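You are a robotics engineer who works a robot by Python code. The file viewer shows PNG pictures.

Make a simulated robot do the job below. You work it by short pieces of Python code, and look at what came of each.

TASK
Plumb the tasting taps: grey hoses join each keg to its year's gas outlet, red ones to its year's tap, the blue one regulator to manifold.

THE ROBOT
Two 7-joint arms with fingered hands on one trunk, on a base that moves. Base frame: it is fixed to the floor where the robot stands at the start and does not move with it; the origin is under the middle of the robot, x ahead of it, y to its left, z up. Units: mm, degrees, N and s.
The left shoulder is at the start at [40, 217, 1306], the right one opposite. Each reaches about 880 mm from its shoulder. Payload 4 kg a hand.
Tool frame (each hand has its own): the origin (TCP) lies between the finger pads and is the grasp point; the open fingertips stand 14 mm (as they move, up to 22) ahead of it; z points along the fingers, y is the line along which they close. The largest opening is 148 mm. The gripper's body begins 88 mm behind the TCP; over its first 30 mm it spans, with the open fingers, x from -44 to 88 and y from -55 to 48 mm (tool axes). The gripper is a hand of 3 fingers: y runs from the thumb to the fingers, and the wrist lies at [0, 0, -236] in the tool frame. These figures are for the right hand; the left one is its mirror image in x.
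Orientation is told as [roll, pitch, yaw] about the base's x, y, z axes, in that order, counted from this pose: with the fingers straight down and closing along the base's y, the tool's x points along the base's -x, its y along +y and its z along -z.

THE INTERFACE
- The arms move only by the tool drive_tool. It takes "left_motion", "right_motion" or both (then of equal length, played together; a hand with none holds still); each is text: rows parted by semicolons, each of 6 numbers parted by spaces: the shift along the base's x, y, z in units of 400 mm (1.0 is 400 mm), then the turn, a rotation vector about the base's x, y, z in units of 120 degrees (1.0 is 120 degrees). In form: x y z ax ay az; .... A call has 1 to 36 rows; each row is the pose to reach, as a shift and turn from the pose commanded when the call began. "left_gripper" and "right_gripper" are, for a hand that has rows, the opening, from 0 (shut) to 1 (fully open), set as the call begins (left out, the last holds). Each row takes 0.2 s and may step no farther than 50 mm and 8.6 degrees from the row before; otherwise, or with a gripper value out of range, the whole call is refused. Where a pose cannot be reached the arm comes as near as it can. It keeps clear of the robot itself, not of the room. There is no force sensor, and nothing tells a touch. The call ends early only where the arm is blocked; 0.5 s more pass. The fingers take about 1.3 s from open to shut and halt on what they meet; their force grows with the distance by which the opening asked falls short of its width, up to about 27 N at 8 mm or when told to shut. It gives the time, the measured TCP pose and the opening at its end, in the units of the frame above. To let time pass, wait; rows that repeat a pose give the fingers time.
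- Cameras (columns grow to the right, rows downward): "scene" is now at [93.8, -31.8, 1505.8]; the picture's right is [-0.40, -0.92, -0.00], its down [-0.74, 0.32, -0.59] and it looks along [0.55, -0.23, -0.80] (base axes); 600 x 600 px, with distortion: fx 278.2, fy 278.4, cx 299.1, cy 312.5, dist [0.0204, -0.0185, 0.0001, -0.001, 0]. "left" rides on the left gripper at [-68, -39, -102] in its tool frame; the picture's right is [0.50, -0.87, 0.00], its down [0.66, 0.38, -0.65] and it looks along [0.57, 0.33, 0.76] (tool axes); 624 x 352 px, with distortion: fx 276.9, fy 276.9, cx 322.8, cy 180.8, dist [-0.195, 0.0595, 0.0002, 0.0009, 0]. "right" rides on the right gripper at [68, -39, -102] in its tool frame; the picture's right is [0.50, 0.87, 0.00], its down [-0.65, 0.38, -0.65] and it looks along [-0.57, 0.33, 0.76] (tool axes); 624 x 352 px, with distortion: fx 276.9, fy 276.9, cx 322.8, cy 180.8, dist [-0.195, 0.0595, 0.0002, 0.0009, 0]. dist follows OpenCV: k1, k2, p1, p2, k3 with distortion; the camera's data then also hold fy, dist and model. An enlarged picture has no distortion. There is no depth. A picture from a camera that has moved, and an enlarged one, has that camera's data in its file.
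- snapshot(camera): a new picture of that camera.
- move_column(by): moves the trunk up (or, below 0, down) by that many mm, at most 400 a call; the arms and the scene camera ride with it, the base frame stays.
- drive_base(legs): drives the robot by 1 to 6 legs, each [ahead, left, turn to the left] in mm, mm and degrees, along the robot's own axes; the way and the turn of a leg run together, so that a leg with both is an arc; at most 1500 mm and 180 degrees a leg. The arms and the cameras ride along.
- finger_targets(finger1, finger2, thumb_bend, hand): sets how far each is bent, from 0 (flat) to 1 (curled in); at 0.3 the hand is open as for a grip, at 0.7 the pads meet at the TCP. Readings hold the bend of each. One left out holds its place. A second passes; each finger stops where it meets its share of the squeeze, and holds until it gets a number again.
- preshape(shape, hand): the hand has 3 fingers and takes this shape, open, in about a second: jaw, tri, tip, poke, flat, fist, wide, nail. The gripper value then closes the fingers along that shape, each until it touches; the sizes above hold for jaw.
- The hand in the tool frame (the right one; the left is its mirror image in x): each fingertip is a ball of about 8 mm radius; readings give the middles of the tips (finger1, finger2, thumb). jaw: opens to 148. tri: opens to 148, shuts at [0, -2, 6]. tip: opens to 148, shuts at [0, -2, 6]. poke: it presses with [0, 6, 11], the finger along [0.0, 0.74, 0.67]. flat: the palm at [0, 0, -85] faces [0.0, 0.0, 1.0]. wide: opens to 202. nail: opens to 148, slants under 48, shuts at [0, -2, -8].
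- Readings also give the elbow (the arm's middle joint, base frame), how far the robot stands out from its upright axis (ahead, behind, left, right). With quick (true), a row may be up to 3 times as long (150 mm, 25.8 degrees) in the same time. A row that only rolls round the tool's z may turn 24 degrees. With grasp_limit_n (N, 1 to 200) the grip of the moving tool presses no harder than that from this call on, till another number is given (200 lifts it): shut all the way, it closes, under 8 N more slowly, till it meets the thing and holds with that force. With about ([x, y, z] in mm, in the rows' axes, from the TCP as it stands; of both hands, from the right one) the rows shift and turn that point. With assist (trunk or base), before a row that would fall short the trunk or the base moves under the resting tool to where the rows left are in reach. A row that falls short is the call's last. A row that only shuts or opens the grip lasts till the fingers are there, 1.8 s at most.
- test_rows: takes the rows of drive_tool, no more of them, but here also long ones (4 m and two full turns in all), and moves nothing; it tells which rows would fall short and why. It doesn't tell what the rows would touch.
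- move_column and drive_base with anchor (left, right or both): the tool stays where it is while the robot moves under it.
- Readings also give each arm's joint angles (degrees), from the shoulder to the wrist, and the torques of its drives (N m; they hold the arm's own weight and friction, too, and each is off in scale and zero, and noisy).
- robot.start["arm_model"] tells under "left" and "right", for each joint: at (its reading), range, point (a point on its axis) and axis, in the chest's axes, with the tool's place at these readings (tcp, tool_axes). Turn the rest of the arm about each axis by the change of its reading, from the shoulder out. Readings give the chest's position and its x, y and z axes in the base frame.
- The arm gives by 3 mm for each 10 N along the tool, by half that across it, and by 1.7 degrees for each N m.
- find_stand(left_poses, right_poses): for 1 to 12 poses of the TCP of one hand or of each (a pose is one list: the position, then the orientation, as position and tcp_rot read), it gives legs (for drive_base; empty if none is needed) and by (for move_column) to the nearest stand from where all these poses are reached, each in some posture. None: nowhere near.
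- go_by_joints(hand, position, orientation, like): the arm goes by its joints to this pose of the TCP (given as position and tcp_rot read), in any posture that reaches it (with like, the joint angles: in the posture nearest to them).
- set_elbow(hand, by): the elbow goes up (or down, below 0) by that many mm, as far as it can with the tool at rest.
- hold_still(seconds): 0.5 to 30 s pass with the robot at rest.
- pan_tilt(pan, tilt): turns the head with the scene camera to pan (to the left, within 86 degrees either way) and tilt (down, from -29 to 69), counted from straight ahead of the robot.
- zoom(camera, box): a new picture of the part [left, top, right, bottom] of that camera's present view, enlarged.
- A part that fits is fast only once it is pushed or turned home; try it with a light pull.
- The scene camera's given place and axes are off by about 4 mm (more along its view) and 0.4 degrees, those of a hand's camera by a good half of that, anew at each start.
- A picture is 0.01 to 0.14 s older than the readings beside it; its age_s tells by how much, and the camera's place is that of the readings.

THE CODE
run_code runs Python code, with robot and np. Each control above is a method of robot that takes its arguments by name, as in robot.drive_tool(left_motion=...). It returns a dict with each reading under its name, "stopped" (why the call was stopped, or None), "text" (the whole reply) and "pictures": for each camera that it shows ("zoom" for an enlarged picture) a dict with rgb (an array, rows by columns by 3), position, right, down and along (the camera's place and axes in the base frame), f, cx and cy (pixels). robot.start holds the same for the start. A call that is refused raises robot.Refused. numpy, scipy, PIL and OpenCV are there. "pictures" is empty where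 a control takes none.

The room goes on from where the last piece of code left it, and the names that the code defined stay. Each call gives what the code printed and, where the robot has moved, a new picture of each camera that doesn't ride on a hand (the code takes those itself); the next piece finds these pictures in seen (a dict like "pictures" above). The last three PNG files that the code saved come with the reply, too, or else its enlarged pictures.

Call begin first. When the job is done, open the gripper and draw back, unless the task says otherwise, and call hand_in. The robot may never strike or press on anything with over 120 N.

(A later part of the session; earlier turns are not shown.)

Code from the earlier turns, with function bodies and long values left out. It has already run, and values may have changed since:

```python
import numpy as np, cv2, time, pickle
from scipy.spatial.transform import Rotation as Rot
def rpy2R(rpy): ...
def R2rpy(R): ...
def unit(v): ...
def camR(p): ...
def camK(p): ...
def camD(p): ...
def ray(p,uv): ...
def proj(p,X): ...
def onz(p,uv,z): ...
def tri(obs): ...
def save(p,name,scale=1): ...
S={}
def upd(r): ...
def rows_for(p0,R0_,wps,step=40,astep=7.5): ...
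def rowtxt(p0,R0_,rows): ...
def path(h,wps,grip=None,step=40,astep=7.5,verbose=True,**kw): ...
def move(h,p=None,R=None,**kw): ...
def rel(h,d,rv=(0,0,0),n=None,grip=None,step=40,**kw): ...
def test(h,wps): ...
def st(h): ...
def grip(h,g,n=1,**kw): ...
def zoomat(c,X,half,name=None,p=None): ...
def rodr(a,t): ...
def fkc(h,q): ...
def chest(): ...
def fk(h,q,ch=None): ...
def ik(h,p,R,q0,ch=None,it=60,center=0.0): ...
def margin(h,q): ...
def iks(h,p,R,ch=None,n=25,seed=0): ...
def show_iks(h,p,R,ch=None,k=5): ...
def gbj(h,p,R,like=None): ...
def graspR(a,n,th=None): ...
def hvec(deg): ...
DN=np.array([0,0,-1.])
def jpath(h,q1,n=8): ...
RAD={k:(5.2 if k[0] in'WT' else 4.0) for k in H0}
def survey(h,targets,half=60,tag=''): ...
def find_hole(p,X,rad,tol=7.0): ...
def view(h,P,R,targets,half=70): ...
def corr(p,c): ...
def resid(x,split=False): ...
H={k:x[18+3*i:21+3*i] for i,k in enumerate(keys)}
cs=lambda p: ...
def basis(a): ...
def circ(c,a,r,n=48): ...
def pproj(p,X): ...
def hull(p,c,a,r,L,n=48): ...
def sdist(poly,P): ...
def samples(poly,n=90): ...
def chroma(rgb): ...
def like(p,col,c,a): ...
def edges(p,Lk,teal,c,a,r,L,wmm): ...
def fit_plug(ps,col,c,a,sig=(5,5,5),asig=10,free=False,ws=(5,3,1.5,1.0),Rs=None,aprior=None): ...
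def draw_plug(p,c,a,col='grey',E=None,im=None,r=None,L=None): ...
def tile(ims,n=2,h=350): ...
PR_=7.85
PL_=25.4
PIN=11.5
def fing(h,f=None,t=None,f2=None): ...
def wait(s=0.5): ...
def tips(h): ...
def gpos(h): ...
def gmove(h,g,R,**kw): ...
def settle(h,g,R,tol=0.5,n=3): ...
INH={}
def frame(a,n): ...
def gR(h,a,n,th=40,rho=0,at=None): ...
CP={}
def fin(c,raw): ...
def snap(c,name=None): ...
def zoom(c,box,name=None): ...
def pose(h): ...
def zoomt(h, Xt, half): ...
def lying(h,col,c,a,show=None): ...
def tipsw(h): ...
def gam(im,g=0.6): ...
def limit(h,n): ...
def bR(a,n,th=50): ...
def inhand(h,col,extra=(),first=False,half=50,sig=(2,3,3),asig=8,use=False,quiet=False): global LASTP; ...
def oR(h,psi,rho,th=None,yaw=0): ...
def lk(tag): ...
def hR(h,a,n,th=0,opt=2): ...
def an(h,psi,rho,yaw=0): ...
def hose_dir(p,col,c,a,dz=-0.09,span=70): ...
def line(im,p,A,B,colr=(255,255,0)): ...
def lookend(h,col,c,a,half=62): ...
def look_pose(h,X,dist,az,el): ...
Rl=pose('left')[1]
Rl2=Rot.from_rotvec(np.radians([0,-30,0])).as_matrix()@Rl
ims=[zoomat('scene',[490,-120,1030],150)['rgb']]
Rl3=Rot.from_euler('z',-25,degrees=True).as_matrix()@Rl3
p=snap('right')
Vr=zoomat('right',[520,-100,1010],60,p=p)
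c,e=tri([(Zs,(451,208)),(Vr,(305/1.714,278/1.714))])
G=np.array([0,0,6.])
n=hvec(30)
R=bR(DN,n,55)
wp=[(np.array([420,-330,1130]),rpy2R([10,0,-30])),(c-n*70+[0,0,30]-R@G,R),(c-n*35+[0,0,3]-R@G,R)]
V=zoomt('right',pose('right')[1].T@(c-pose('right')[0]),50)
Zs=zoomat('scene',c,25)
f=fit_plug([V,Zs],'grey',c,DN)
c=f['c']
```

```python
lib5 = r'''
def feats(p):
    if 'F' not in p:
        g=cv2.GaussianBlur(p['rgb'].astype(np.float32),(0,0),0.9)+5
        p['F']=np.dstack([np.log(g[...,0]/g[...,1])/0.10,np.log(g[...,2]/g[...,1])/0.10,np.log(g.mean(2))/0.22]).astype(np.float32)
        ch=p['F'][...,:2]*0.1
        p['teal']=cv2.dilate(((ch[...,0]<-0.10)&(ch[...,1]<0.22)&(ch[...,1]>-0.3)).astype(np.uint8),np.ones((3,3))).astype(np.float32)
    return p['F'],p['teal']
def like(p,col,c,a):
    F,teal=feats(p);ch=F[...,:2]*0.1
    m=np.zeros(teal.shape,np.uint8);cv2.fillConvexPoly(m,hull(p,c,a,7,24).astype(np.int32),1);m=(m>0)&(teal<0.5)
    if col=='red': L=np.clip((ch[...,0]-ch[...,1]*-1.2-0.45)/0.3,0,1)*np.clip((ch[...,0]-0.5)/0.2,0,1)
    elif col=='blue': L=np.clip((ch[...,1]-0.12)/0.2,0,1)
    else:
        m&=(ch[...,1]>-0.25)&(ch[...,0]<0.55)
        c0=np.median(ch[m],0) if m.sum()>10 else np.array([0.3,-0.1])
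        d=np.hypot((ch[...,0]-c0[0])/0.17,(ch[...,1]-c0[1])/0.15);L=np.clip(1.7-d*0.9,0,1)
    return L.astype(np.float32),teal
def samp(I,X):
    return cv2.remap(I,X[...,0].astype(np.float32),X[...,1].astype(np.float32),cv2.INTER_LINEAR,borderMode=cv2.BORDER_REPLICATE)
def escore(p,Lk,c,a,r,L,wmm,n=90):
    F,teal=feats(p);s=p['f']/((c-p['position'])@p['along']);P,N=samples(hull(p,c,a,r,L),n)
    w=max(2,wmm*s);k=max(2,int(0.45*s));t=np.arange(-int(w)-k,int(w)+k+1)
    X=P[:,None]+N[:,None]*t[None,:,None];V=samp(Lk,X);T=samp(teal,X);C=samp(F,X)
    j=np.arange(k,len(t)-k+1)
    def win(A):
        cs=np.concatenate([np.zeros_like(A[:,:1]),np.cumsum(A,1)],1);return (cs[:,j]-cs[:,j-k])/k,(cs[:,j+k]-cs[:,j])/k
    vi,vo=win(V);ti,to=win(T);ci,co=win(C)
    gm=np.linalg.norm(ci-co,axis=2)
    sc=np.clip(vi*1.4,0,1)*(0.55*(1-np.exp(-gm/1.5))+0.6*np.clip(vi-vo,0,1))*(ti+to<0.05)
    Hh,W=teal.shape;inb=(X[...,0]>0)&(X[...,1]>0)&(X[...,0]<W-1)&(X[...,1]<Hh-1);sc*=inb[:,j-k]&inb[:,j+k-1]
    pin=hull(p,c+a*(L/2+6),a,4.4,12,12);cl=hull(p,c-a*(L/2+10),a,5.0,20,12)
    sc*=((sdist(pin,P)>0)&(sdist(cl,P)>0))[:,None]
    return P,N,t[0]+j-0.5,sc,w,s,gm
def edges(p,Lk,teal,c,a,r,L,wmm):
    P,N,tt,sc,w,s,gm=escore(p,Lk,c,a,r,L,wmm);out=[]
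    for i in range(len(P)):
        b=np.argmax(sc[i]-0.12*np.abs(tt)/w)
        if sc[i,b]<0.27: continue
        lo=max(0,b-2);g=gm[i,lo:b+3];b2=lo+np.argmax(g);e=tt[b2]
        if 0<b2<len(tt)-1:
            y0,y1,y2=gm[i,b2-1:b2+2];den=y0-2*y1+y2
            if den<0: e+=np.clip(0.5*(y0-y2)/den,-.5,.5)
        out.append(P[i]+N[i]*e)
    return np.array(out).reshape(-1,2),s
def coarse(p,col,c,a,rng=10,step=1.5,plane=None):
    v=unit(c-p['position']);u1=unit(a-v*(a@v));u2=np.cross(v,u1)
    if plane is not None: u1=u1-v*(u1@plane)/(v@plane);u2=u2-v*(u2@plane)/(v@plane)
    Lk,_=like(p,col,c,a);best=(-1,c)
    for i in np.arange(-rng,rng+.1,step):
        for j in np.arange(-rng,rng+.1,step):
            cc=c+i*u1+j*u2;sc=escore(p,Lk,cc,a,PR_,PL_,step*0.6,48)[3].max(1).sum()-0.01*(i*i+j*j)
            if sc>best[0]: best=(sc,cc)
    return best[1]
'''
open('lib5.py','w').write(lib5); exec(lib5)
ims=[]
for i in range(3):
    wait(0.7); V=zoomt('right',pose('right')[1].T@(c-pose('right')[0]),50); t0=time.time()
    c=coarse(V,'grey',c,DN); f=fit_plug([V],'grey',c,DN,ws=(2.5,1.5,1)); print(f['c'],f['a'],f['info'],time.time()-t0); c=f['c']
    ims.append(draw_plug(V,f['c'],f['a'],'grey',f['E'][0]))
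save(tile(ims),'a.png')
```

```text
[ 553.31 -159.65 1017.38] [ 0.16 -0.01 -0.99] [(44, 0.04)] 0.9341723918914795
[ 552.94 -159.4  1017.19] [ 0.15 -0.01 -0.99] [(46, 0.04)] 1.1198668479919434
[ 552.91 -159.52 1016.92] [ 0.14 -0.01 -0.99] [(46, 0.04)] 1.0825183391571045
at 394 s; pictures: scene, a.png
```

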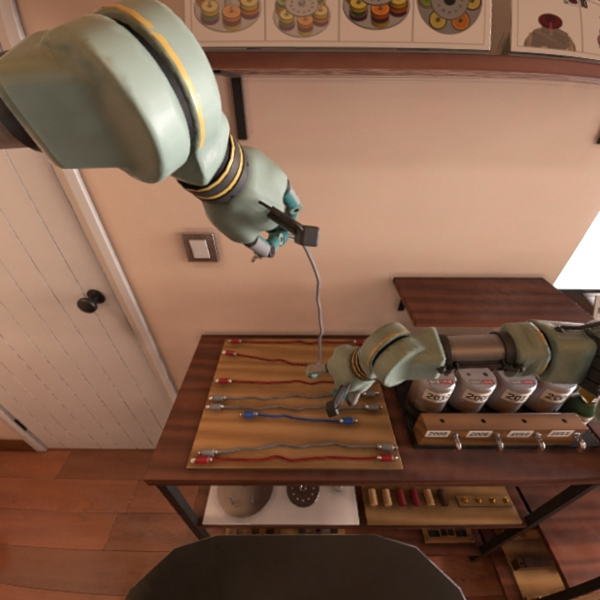

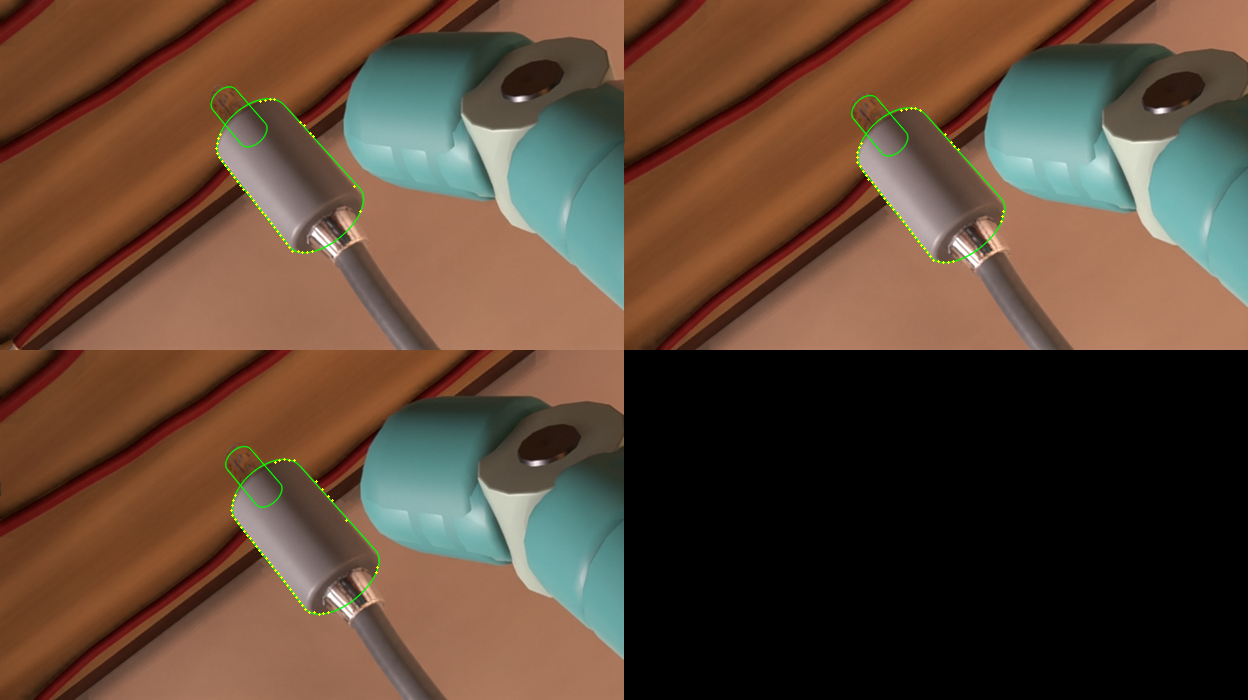

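```python
a=f['a']; R=bR(a,n,55); g=c-1.0*a
gmove('right',g-n*12,R,step=10,grip=0.3); wait(); V=zoomt('right',G,50)
c=coarse(V,'grey',c,a,6); f=fit_plug([V],'grey',c,a,ws=(2.5,1.5,1)); print(f['c'],f['a'],f['info']); c=f['c']; g=c-1.0*a
gmove('right',g,R,step=6); wait(); V=zoomt('right',G,50); print(gpos('right')-g)
ims=[draw_plug(V,c,a)]
grip('right',0,3); wait(1); print(tips('right').ravel(),S['right_finger_gap'])
V=zoomt('right',G,60); ims.append(gam(V['rgb'],0.8)); ims.append(zoomat('scene',c,30)['rgb'])
wait(3); print(tips('right').ravel(),S['right_finger_gap'])
V=zoomt('right',G,60); ims.append(gam(V['rgb'],0.8))
save(tile(ims),'a.png')
```

```text
right at [ 539.7 -165.2 1023.9] rpy [ 41.3  -3.8 -60.2] err [0.93 2.03 1.52] 0.6 gap 43.1
[ 555.71 -159.94 1014.96] [ 0.04 -0.   -1.  ] [(58, 0.01)]
right at [ 550.3 -160.8 1020.7] rpy [ 41.5  -4.4 -60.2] err [-1.66  0.84  0.28] 0.3 gap 44.5
[-2.33  1.3   0.34]
[ 4.9  4.9  6.  -5.6  5.5  5.7  0.4 -3.   5.1] 0.0
[ 4.9  4.9  6.  -5.6  5.5  5.7  0.4 -3.   5.1] 0.0
at 404 s; pictures: scene, a.png
```

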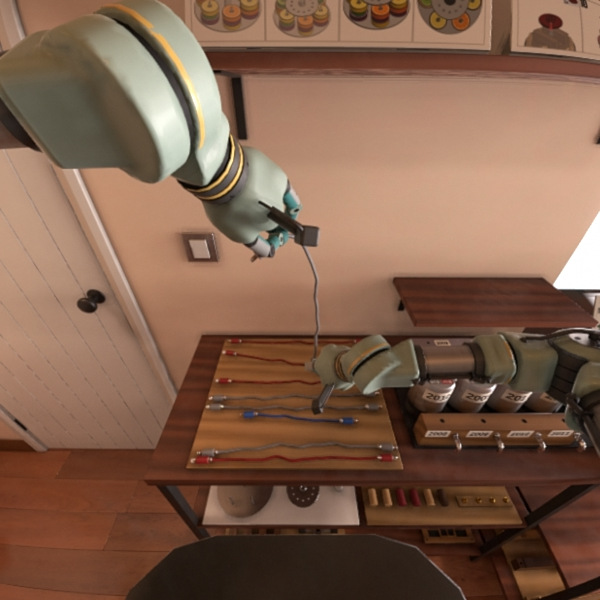

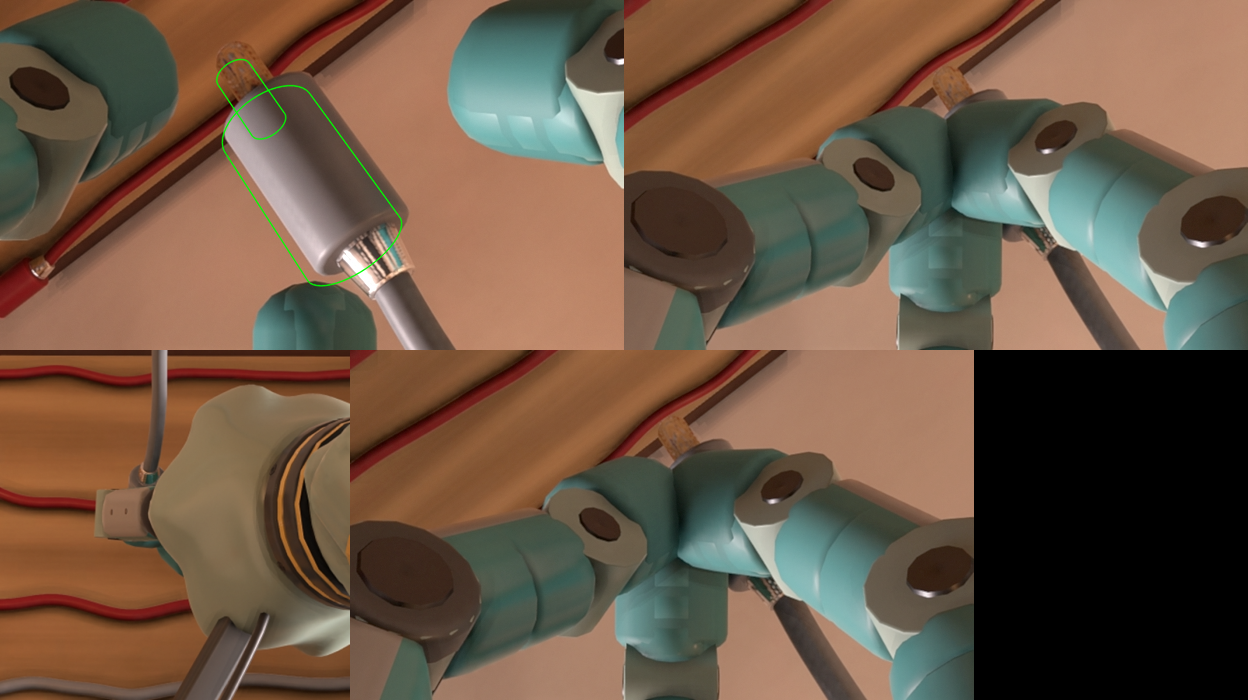

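```python
grip('right',0.32,2); wait(1.5)
V=zoomt('right',G,60); c=coarse(V,'grey',c,DN,8); f=fit_plug([V],'grey',c,DN,ws=(2.5,1.5,1)); print(f['c'],f['a'],f['info']); c=f['c']
G=np.array([0,-2.5,6.]); R=bR(DN,n,66); g=c+[0,0,1]
gmove('right',g,R,step=6,astep=4); wait(1.5)
for i in range(2):
    V=zoomt('right',G,60); c=coarse(V,'grey',c,DN,6); f=fit_plug([V],'grey',c,DN,ws=(2.5,1.5,1)); c=f['c']; P,R_=V['tcp']
    ct=R_.T@(c-P); print(f['c'],f['a'],f['info'],'in tool',ct,R_.T@f['a'])
    e=c+[0,0,1]-gpos('right')
    if np.linalg.norm(e)<1.3 or i==1: break
    rel('right',e,n=2); wait(1.5)
ims=[draw_plug(V,c,f['a'],'grey',f['E'][0])]
grip('right',0,3); wait(1); print(tips('right').ravel(),S['right_finger_gap'])
V=zoomt('right',G,60); ims.append(gam(V['rgb'],0.8)); ims.append(zoomat('scene',c,30)['rgb'])
wait(3); print(tips('right').ravel(),S['right_finger_gap'])
V=zoomt('right',G,60); ims.append(gam(V['rgb'],0.8))
save(tile(ims),'a.png')
```

```text
[ 548.93 -160.78 1014.44] [-0.03 -0.01 -1.  ] [(68, 0.02)]
right at [ 550.1 -161.  1022. ] rpy [ 24.1  -0.2 -59.8] err [ 1.31 -0.15  0.06] 0.3 gap 47.5
[ 552.31 -161.31 1018.58] [-0.06 -0.   -1.  ] [(15, 0.34)] in tool [-1.19  0.31  2.65] [ 0.03 -0.45  0.89]
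[ 553.79 -161.77 1022.32] [-0.13  0.04 -0.99] [(18, 0.1)] in tool [-1.02 -2.26  5.24] [ 0.1  -0.49  0.87]
[ 5.4  4.5  5.3 -5.5  4.8  5.9  0.1 -2.9  5. ] 0.0
[ 5.4  4.5  5.3 -5.5  4.8  5.9  0.1 -2.9  5. ] 0.0
at 422 s; pictures: scene, a.png
```

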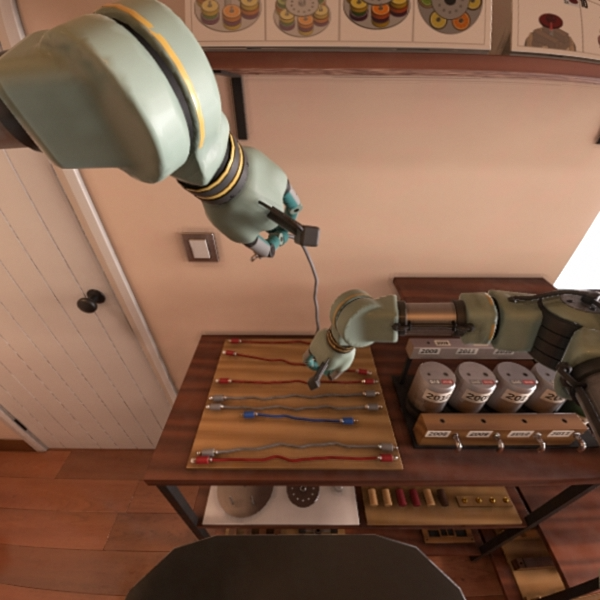

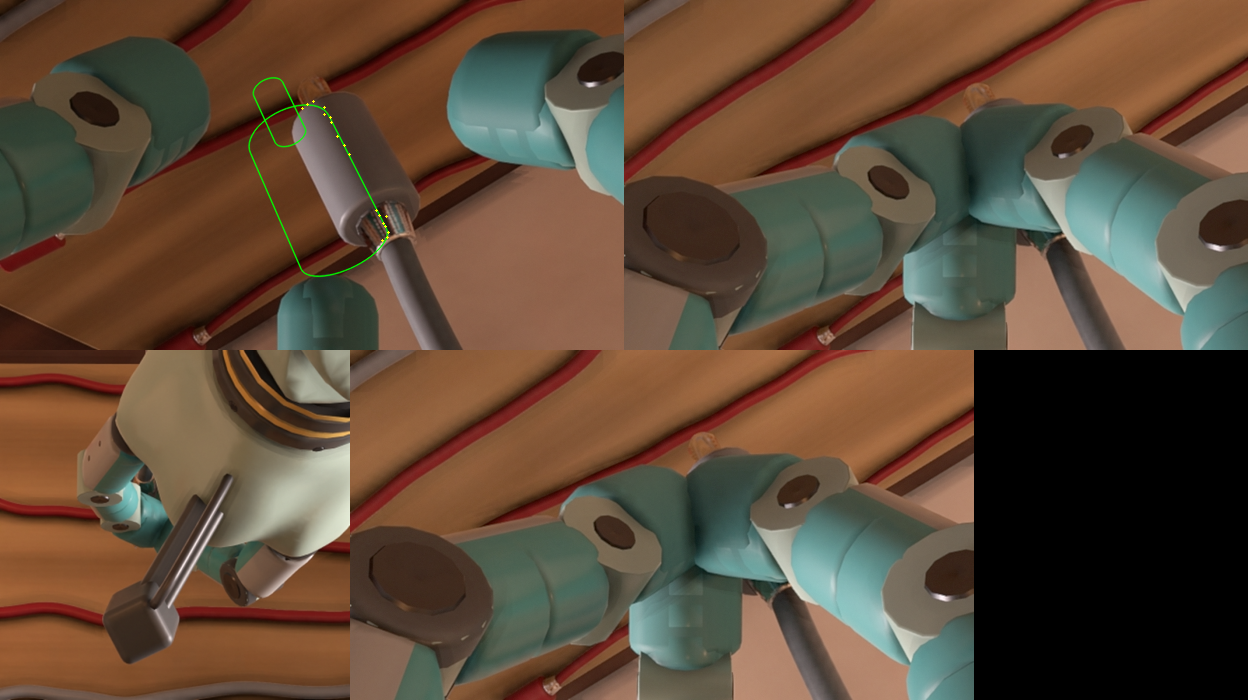

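```python
grip('right',0.32,2); c=np.array([549,-160.8,1014.5])
G=np.array([0,-4.5,7.]); R=bR(DN,n,59); g=c+[0,0,0]
gmove('right',g-n*15,R,step=6,astep=4); wait(2.5)
V=zoomt('right',G,60); c=coarse(V,'grey',c,DN,10); f=fit_plug([V],'grey',c,DN,ws=(2.5,1.5,1)); print(f['c'],f['a'],f['info']); c=f['c']
gmove('right',c,R,step=4,astep=4); wait(2)
for i in range(2):
    V=zoomt('right',G,60); c=coarse(V,'grey',c,DN,10); f=fit_plug([V],'grey',c,DN,ws=(2.5,1.5,1)); c=f['c']; P,R_=V['tcp']
    ct=R_.T@(c-P); print(f['c'],f['a'],f['info'],'in tool',ct,R_.T@f['a'])
    e=c-gpos('right')
    if np.linalg.norm(e)<1.5 or i==1: break
    rel('right',e,n=2); wait(1.5)
ims=[draw_plug(V,c,f['a'],'grey',f['E'][0])]
grip('right',0.17,2); wait(1); V=zoomt('right',G,60); ims.append(gam(V['rgb'],0.8)); print(tips('right').ravel(),S['right_finger_gap'])
grip('right',0,3); wait(1); print(tips('right').ravel(),S['right_finger_gap'])
V=zoomt('right',G,60); ims.append(gam(V['rgb'],0.8)); ims.append(zoomat('scene',c,30)['rgb'])
save(tile(ims),'a.png')
```

```text
right at [ 535.6 -168.3 1024.1] rpy [ 31.1   0.3 -60. ] err [-0.63 -0.13  1.28] 0.3 gap 47.4
[ 549.74 -160.91 1015.56] [ 0.1  -0.02 -1.  ] [(68, 0.06)]
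right at [ 547.1 -161.3 1024.2] rpy [ 30.7  -0.1 -60. ] err [-2.86 -0.52  0.32] 0.3 gap 47.4
[ 549.43 -159.87 1014.59] [ 0.1  -0.02 -0.99] [(68, 0.05)] in tool [-0.08 -1.83  8.94] [-0.07 -0.44  0.89]
[ 554.54 -155.37 1015.36] [ 0.11 -0.01 -0.99] [(67, 0.05)] in tool [ 1.14 -0.32  8.84] [-0.07 -0.43  0.9 ]
[ 17.2  11.5   6.7 -17.7  10.5   6.    0.5 -20.9   6.8] 26.8
[ 12.1   6.    5.2 -12.5   6.1   5.2   0.2  -9.8   4.4] 12.9
at 440 s; pictures: scene, a.png
```

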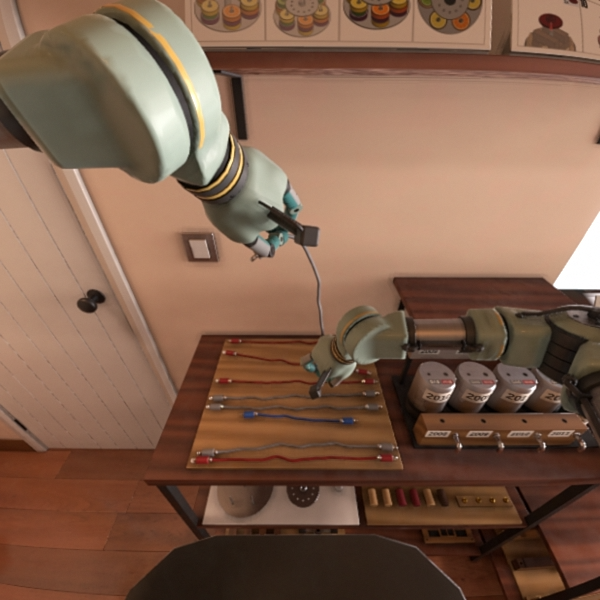

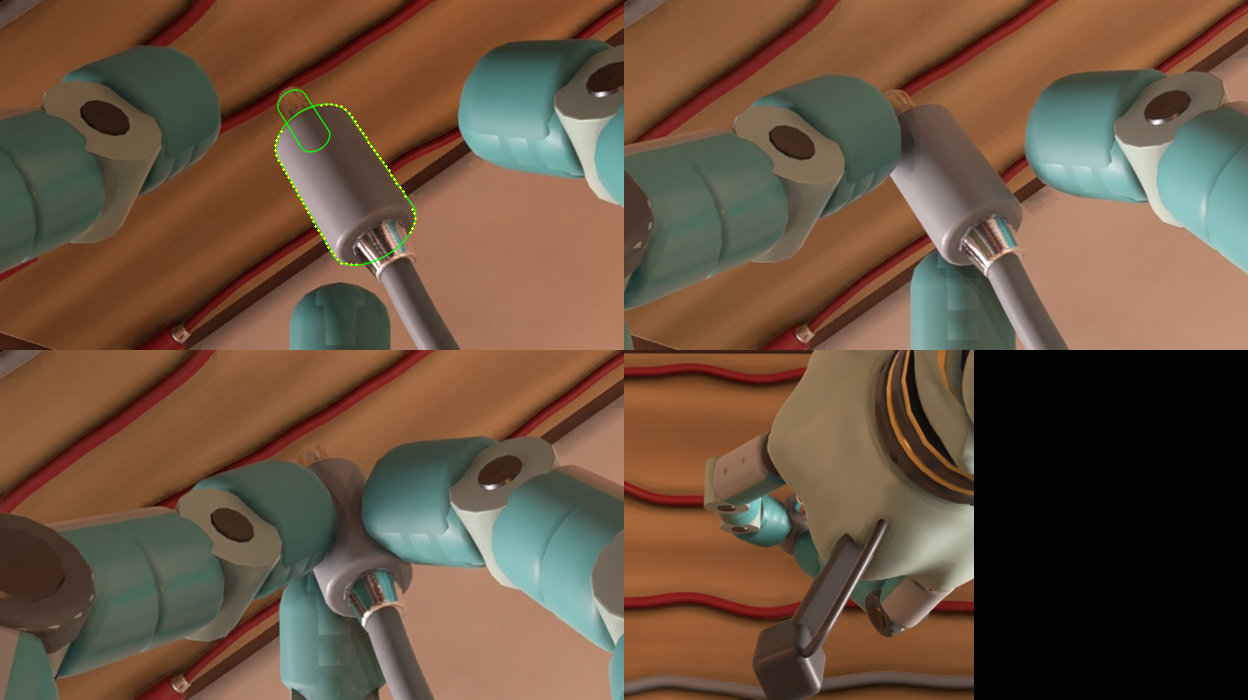

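```python
def inhand(h,col,c0=None,a0=None,extra=(),half=36,sig=(1.5,1.5,4),asig=8,use=False,ws=(3,2,1.2,0.8)):
    tp=tips(h)
    if c0 is not None: INH[h]=(np.array(c0,float),unit(a0))
    ct,at=INH[h]
    ps=[zoomt(h,ct+2*at,half)]; P,R=ps[0]['tcp']; c=P+R@ct; a=R@at
    for e in extra: ps.append(zoomat(e,c,17 if e=='scene' else 30))
    f=fit_plug(ps if use else ps[:1],col,c,a,sig=sig,asig=asig,Rs=R,ws=ws)
    if sum(len(e) for e in f['E'])>=10: INH[h]=(R.T@(f['c']-P),R.T@f['a'])
    else: print('FEW EDGES')
    ct,at=INH[h]; global LASTP; LASTP=ps
    print(h,'in hand c',ct,'a',at,f['info'],'tips',tp.ravel())
    return [draw_plug(p,f['c'],f['a'],col,f['E'][i] if i<len(f['E']) else None,im=gam(p['rgb'],0.7)) for i,p in enumerate(ps)]
ims=inhand('right','grey',[0,1,8],[0,-0.3,0.95])
move('left',[500,-40,1300],step=15); wait(1)
ims+=inhand('right','grey')
ims.append(zoomat('scene',[520,-110,1150],110)['rgb'])
save(tile(ims),'a.png')
```

```text
right in hand c [ 0.32  1.04 10.08] a [-0.03 -0.31  0.95] [(23, 0.05)] tips [ 12.1   6.    5.2 -12.5   6.1   5.2   0.2  -9.8   4.4]
left at [ 501.8  -40.8 1299.6] rpy [  49.9   -6.7 -108.3] err [ 1.8 -0.8 -0.4] 0.3 gap 0.1
right in hand c [-0.    1.43 10.31] a [-0.02 -0.31  0.95] [(23, 0.05)] tips [ 12.2   7.5   5.4 -12.5   6.1   5.2   0.2  -9.8   4.4]
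at 444 s; pictures: scene, a.png
```

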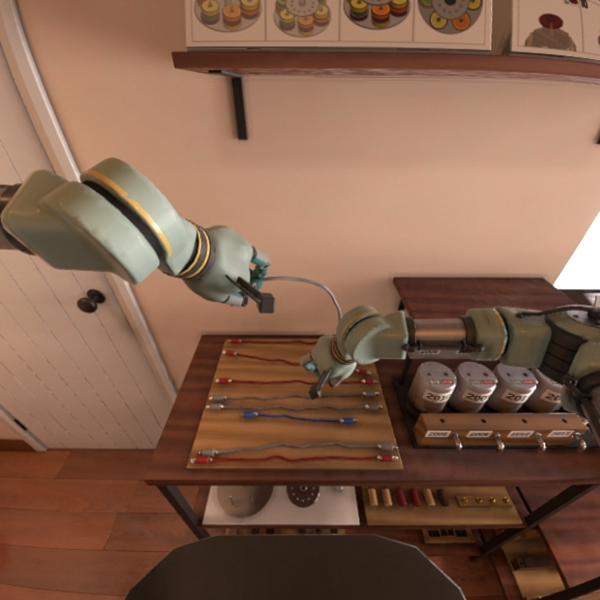

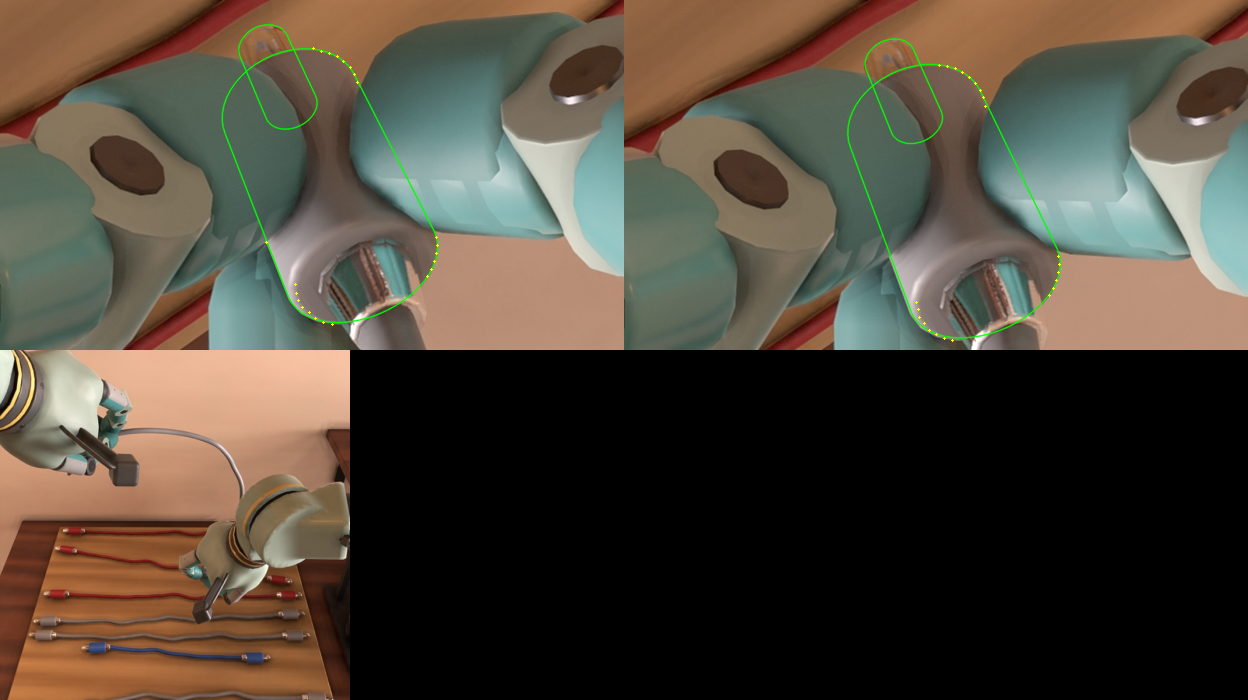

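```python
def both(tl,tr,step=20,astep=5):
    a={};rows={}
    n=1
    for h,t in (('left',tl),('right',tr)):
        p0,R0_=pose(h); n=max(n,len(rows_for(p0,R0_,[t],step,astep)))
    for k in range(0,n,30):
        for h,t in (('left',tl),('right',tr)):
            if k==0:
                p0,R0_=pose(h); rv=Rot.from_matrix(t[1]@R0_.T).as_rotvec()
                rows[h]=[(p0+(np.array(t[0])-p0)*i/n,Rot.from_rotvec(rv*i/n).as_matrix()@R0_) for i in range(n+1)]
            a[h+'_motion']=rowtxt(*rows[h][k],rows[h][k+1:k+31])
        r=upd(robot.drive_tool(**a))
        if r.get('stopped'): break
    for h,t in (('left',tl),('right',tr)):
        p,R_=pose(h); print(h,'at',p,'err',p-t[0],round(np.degrees(Rot.from_matrix(R_@t[1].T).magnitude()),1),'q',np.round(S[h+'_joint angles']),'elbow',np.round(S[h+'_elbow']))
def tipt(h): ct,at=INH[h]; return ct+at*(PL_/2+PIN)
def pinpos(h): P,R_=pose(h); return P+R_@tipt(h)
def insR(h,n,n_t=(0,1,0),a=DN): return frame(a,n)@frame(INH[h][1],n_t).T
def pinmove(h,X,R,**kw): return move(h,np.array(X)-R@tipt(h),R,**kw)
R=insR('right',hvec(40))
both((np.array([470,40,1290.]),pose('left')[1]),(np.array([490,-200,1120.]),R))
upd(robot.drive_base(legs=[[0,-400,0]])); print(S['robot x, y, heading'])
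pinmove('right',H['G2011']+[0,0,30],R,step=15); wait(); st('right'); st('left')
ims=inhand('right','grey')
V=zoomt('right',tipt('right'),60); im=draw_plug(V,V['tcp'][0]+V['tcp'][1]@INH['right'][0],V['tcp'][1]@INH['right'][1])
def drawhole(im,p,k,colr=(255,0,255)):
    cv2.polylines(im,[np.round(pproj(p,circ(H[k],DN,RAD[k]-0.3))*16).astype(np.int32)],True,colr,1,cv2.LINE_AA,4); return im
ims.append(drawhole(im,V,'G2011'))
Zs=zoomat('scene',H['G2011']+[0,0,20],35); ims.append(drawhole(draw_plug(Zs,V['tcp'][0]+V['tcp'][1]@INH['right'][0],V['tcp'][1]@INH['right'][1]),Zs,'G2011'))
ims.append(snap('left')['rgb'])
save(tile(ims),'a.png')
```

```text
left at [ 469.9   41.  1291.1] err [-0.1  1.   1.1] 0.1 q [118.  54. -90. 140.  95. -84. 103.] elbow [ 257.  389. 1422.]
right at [ 488.7 -200.9 1119.8] err [-1.3 -0.9 -0.2] 0.3 q [102.  36. -98. 115. 111. -82.  63.] elbow [ 339. -515. 1368.]
[-7.7, -505.0, -0.9]
right at [ 533.  -610.9 1070.4] rpy [ 18.    1.1 -49.6] err [ 0.91  1.19 -1.78] 0.2 gap 13.0
right [ 533.  -610.9 1070.2] [ 18.    1.1 -49.6] gap 13.0 q [94.2, 34.2, -98.2, 104.1, 106.2, -79.4, 53.0] elbow [347.1, -910.0, 1325.2]
left [ 464.2 -364.3 1290.3] [  49.8   -6.9 -108.9] gap 0.1 q [117.9, 54.4, -90.2, 139.7, 95.3, -83.2, 102.5] elbow [248.5, -11.2, 1417.6]
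right in hand c [-0.6   2.15 12.03] a [-0.01 -0.3   0.95] [(21, 0.05)] tips [ 12.2   7.5   5.4 -12.5   6.6   4.4   0.2  -9.8   4.4]
at 452 s; pictures: scene, a.png
```

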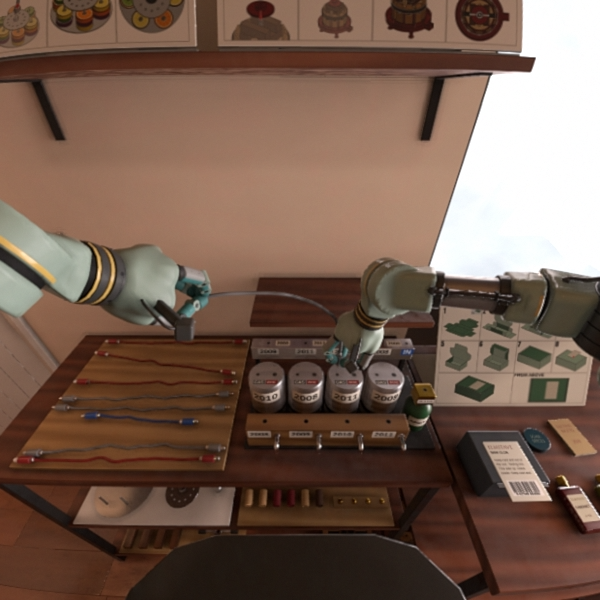

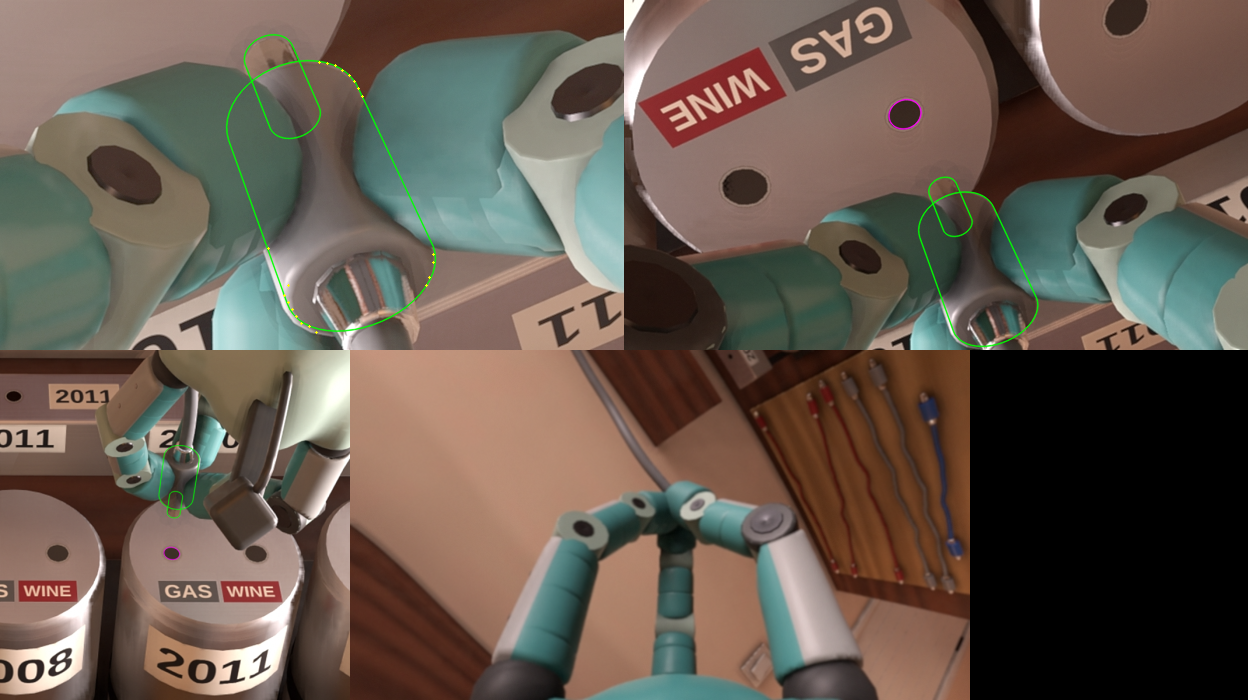

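```python
def align(p,ks,maxd=3.0):
    # shift the camera sideways so that visible sockets match the map
    ds=[]
    for k in ks:
        b=find_hole(p,H[k],RAD[k],tol=4.0)
        if b is None: continue
        o,d=ray(p,b[0]); e=(H[k]-o)-d*((H[k]-o)@d)
        if np.linalg.norm(e)<maxd: ds.append(e)
    if ds:
        e=np.median(ds,0); p['position']=p['position']+e
        if 'tcp' in p: p['tcp']=(p['tcp'][0]+e,p['tcp'][1])
        return e,len(ds)
    return None,0
def measure(h,col,k,others=('scene',),half=50,sig=(1.5,1.5,3),asig=5,ws=(2.5,1.5,1,0.8),own=True):
    ct,at=INH[h]
    V=zoomt(h,ct+8*at,half); al=align(V,H.keys()); P,R_=V['tcp']; CP[h]=(P,R_,list(S[h+'_position']))
    c=P+R_@ct; a=R_@at; ps=[V] if own else []; als=[al]
    for o in others:
        Z=zoomat(o,c+a*10,22 if o=='scene' else 30); als.append(align(Z,H.keys())); ps.append(Z)
    f=fit_plug(ps,col,c,a,sig=sig,asig=asig,Rs=R_,ws=ws)
    if sum(len(e) for e in f['E'])>=10: INH[h]=(R_.T@(f['c']-P),R_.T@f['a'])
    else: print('FEW EDGES')
    e=pinpos(h)-H[k]; a=R_@INH[h][1]
    print(k,'pin-hole',e,'tilt',np.degrees(a[:2]),'in hand',INH[h][0],INH[h][1],f['info'],'gap',S[h+'_finger_gap'])
    global LASTP; LASTP=ps
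    return e,[drawhole(draw_plug(p,f['c'],f['a'],col,E,im=gam(p['rgb'],0.8)),p,k) for p,E in zip(ps,f['E'])]
pinmove('right',H['G2011']+[0,0,9],R,step=7); wait()
e,ims=measure('right','grey','G2011')
e,im2=measure('right','grey','G2011')
save(tile(im2,2,600),'a.png')
```

```text
right at [ 530.3 -612.4 1054.4] rpy [ 18.    1.1 -49.6] err [-0.6   0.27  1.8 ] 0.2 gap 13.0
G2011 pin-hole [ 0.27 -0.6   9.86] tilt [ 0.76 -0.66] in hand [-0.63  1.97 11.81] [-0.04 -0.31  0.95] [(8, 0.2), (18, 0.05)] gap 13.0
G2011 pin-hole [-0.21 -0.09 11.14] tilt [ 1.9  -0.23] in hand [ 0.28  1.86 10.46] [-0.04 -0.29  0.96] [(14, 0.26), (21, 0.1)] gap 13.0
at 454 s; pictures: scene, a.png
```

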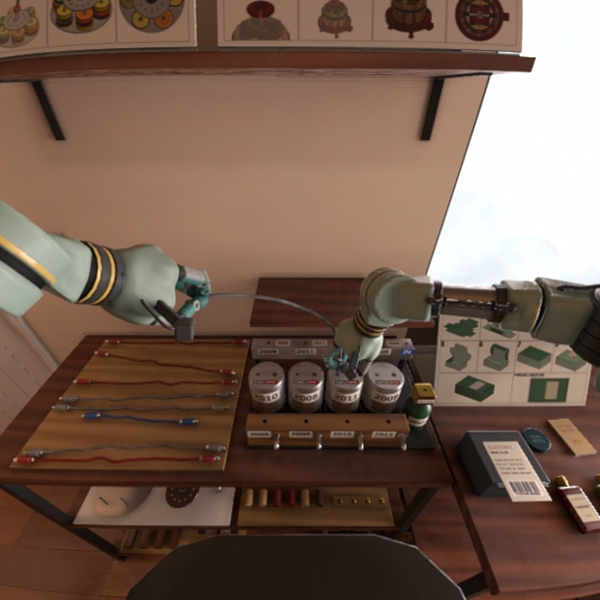

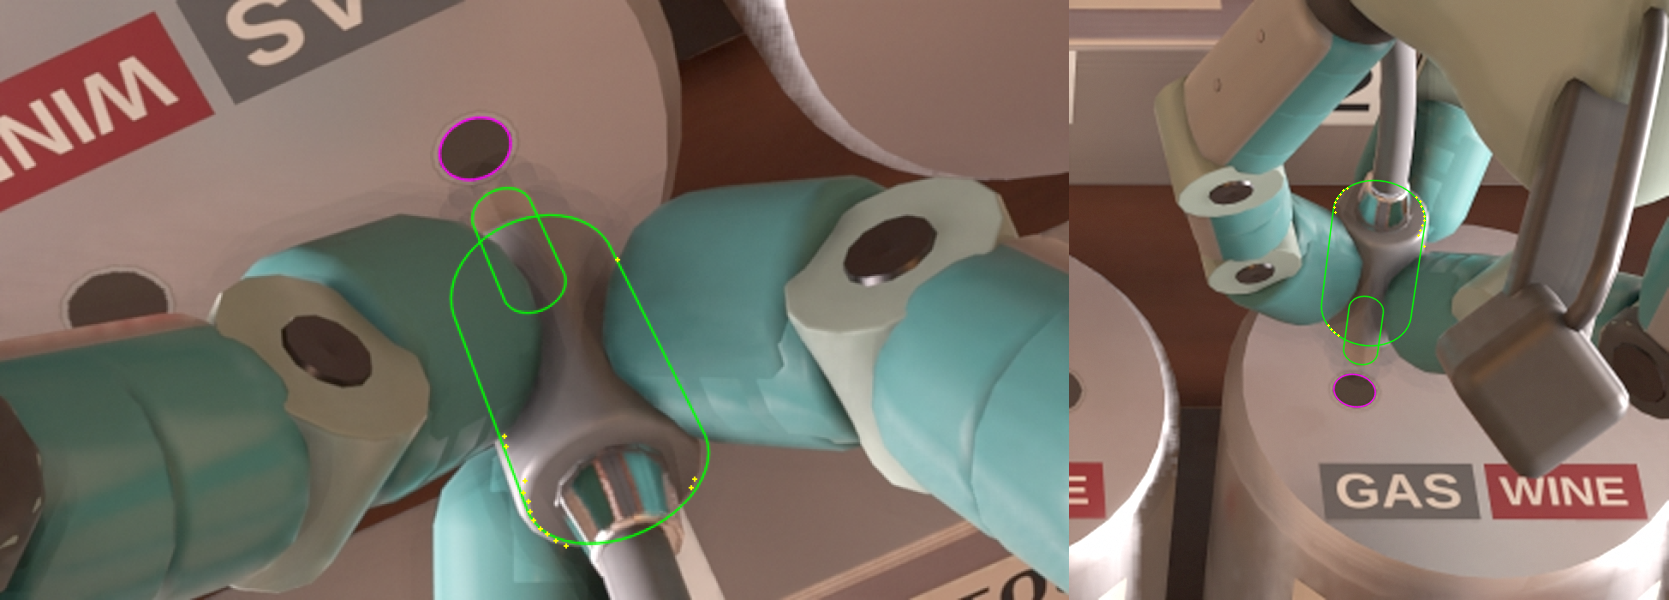

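```python
INH['right']=(np.array([-0.1,1.5,10.6]),unit([-0.02,-0.305,0.95]))
def look(h,k,half=50):
    V=zoomt(h,INH[h][0]+8*INH[h][1],half); al=align(V,H.keys()); P,R_=V['tcp']; CP[h]=(P,R_,list(S[h+'_position']))
    e=pinpos(h)-H[k]; print(k,'pin-hole',e,'tips',tips(h).ravel(),'tq',S[h+'_joint torques'])
    return e,drawhole(draw_plug(V,P+R_@INH[h][0],R_@INH[h][1],im=gam(V['rgb'],0.8)),V,k)
e,im=look('right','G2011'); ims=[]
for zt in (2.5,-4,-9,-13):
    lat=-e[:2]*(0.7 if zt>-5 else 0.3)
    rel('right',[lat[0],lat[1],zt-e[2]],n=3); wait()
    e,im=look('right','G2011'); ims.append(im)
ims.append(zoomat('scene',H['G2011']+[0,0,10],20)['rgb'])
save(tile(ims),'a.png')
```

```text
G2011 pin-hole [-0.91 -0.43 10.87] tips [ 12.2   7.5   5.4 -12.5   6.6   4.4   0.2  -9.8   4.4] tq [17.89, 0.71, 6.75, 1.38, 0.18, 0.12, 0.1]
G2011 pin-hole [ 0.11 -0.73  3.23] tips [ 12.2   7.5   5.4 -12.5   6.6   4.4   0.  -10.2   5. ] tq [18.48, 0.24, 6.63, 1.32, 0.19, 0.08, 0.04]
G2011 pin-hole [-1.42 -0.57 -1.12] tips [ 12.2   7.5   5.4 -12.5   6.6   4.4   0.  -10.2   5. ] tq [16.91, -0.57, 5.79, 1.75, 0.42, 0.25, 0.09]
G2011 pin-hole [-1.33 -0.84 -5.93] tips [ 12.    7.7   5.1 -12.5   6.6   4.4  -0.1  -9.    4.8] tq [13.65, -1.08, 3.92, 2.12, 0.69, 0.21, 0.04]
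G2011 pin-hole [ -0.8   -0.24 -12.31] tips [ 12.    7.7   5.1 -12.5   6.6   4.4  -0.1  -9.    4.8] tq [12.39, -0.37, 3.16, 1.25, 0.43, 0.16, 0.06]
at 461 s; pictures: scene, a.png
```

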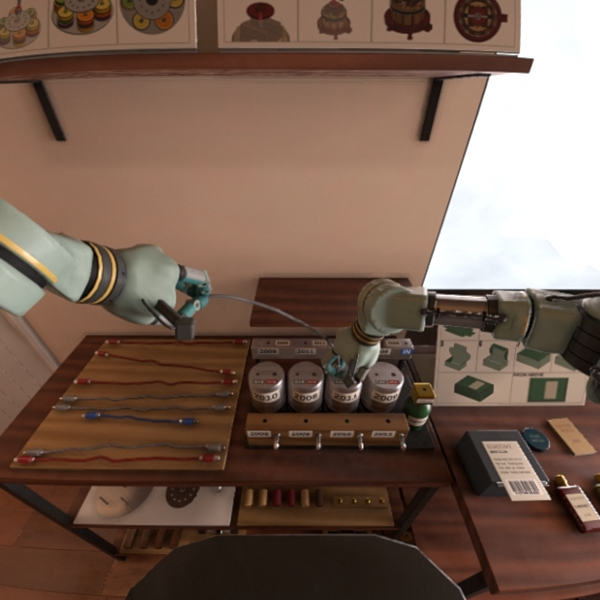

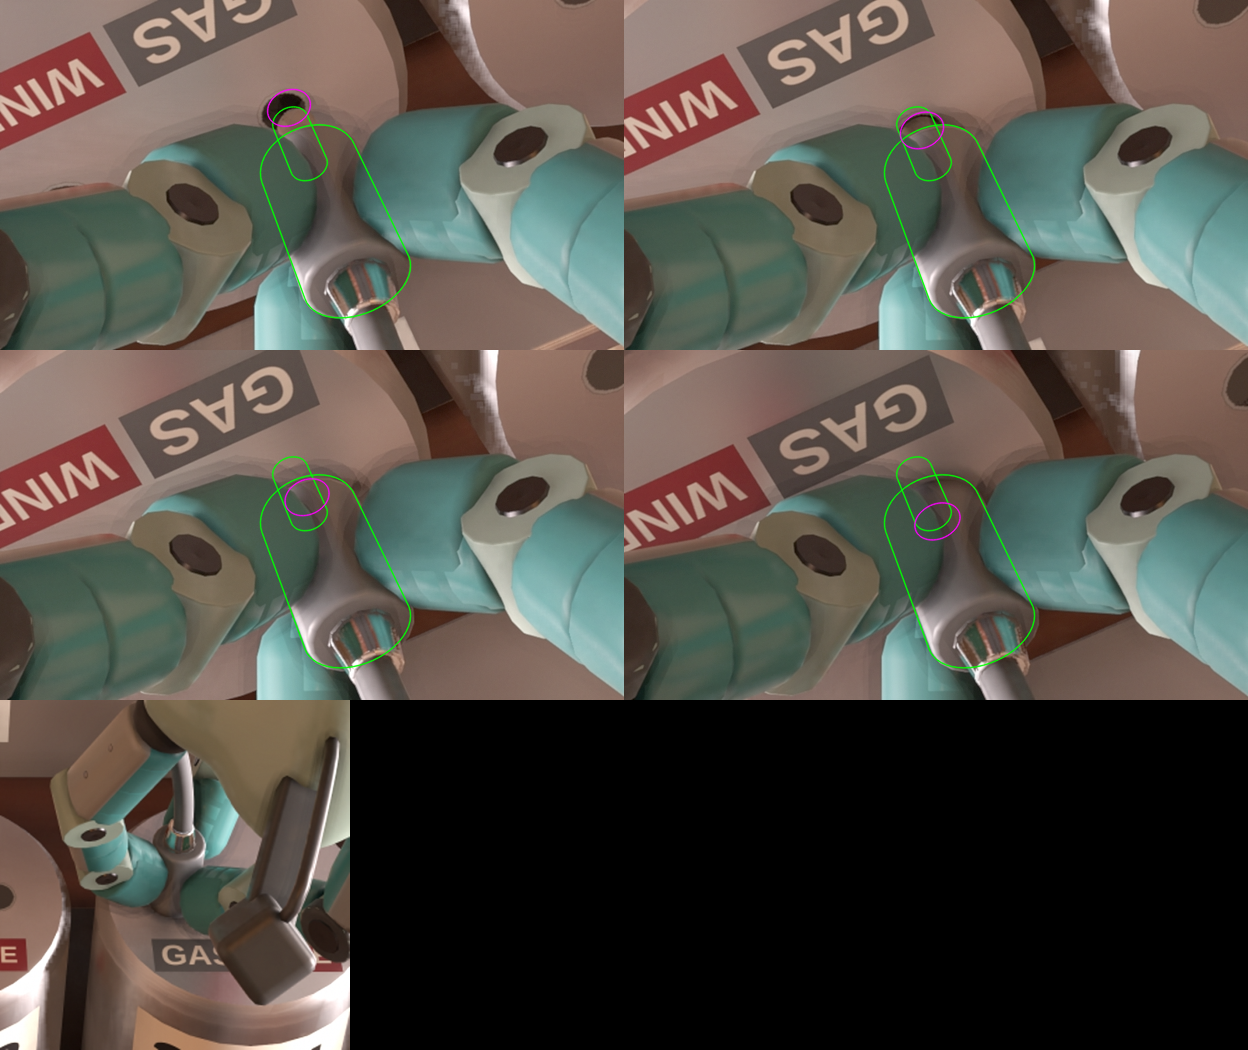

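```python
ims=[]
for dz in (-3,4,3,2):
    rel('right',[0,0,dz],n=2); wait()
    e,im=look('right','G2011'); ims.append(im); ims.append(zoomat('scene',H['G2011']+[0,0,10],16)['rgb'])
save(tile(ims),'a.png')
```

```text
G2011 pin-hole [ -0.34   0.02 -11.82] tips [ 12.    7.7   5.1 -12.5   6.6   4.4   0.5  -8.9   4.4] tq [10.01, 0.46, 0.92, 0.74, 0.38, -0.29, 0.03]
G2011 pin-hole [ -2.11  -1.43 -11.92] tips [ 12.    7.7   5.1 -12.5   6.6   4.4   0.5  -8.9   4.4] tq [12.73, -0.38, 3.19, 2.04, 0.7, 0.1, 0.09]
G2011 pin-hole [ -0.04  -1.5  -10.76] tips [ 12.    7.7   5.1 -12.5   6.6   4.4   0.2  -8.9   4.6] tq [15.53, -0.43, 5.08, 1.36, 0.31, 0.22, 0.06]
G2011 pin-hole [  0.06  -1.55 -10.62] tips [ 12.    7.7   5.1 -12.5   6.6   4.4   0.3  -9.6   4.6] tq [17.63, -0.38, 6.38, 1.42, 0.22, 0.29, 0.09]
at 465 s; pictures: scene, a.png
```

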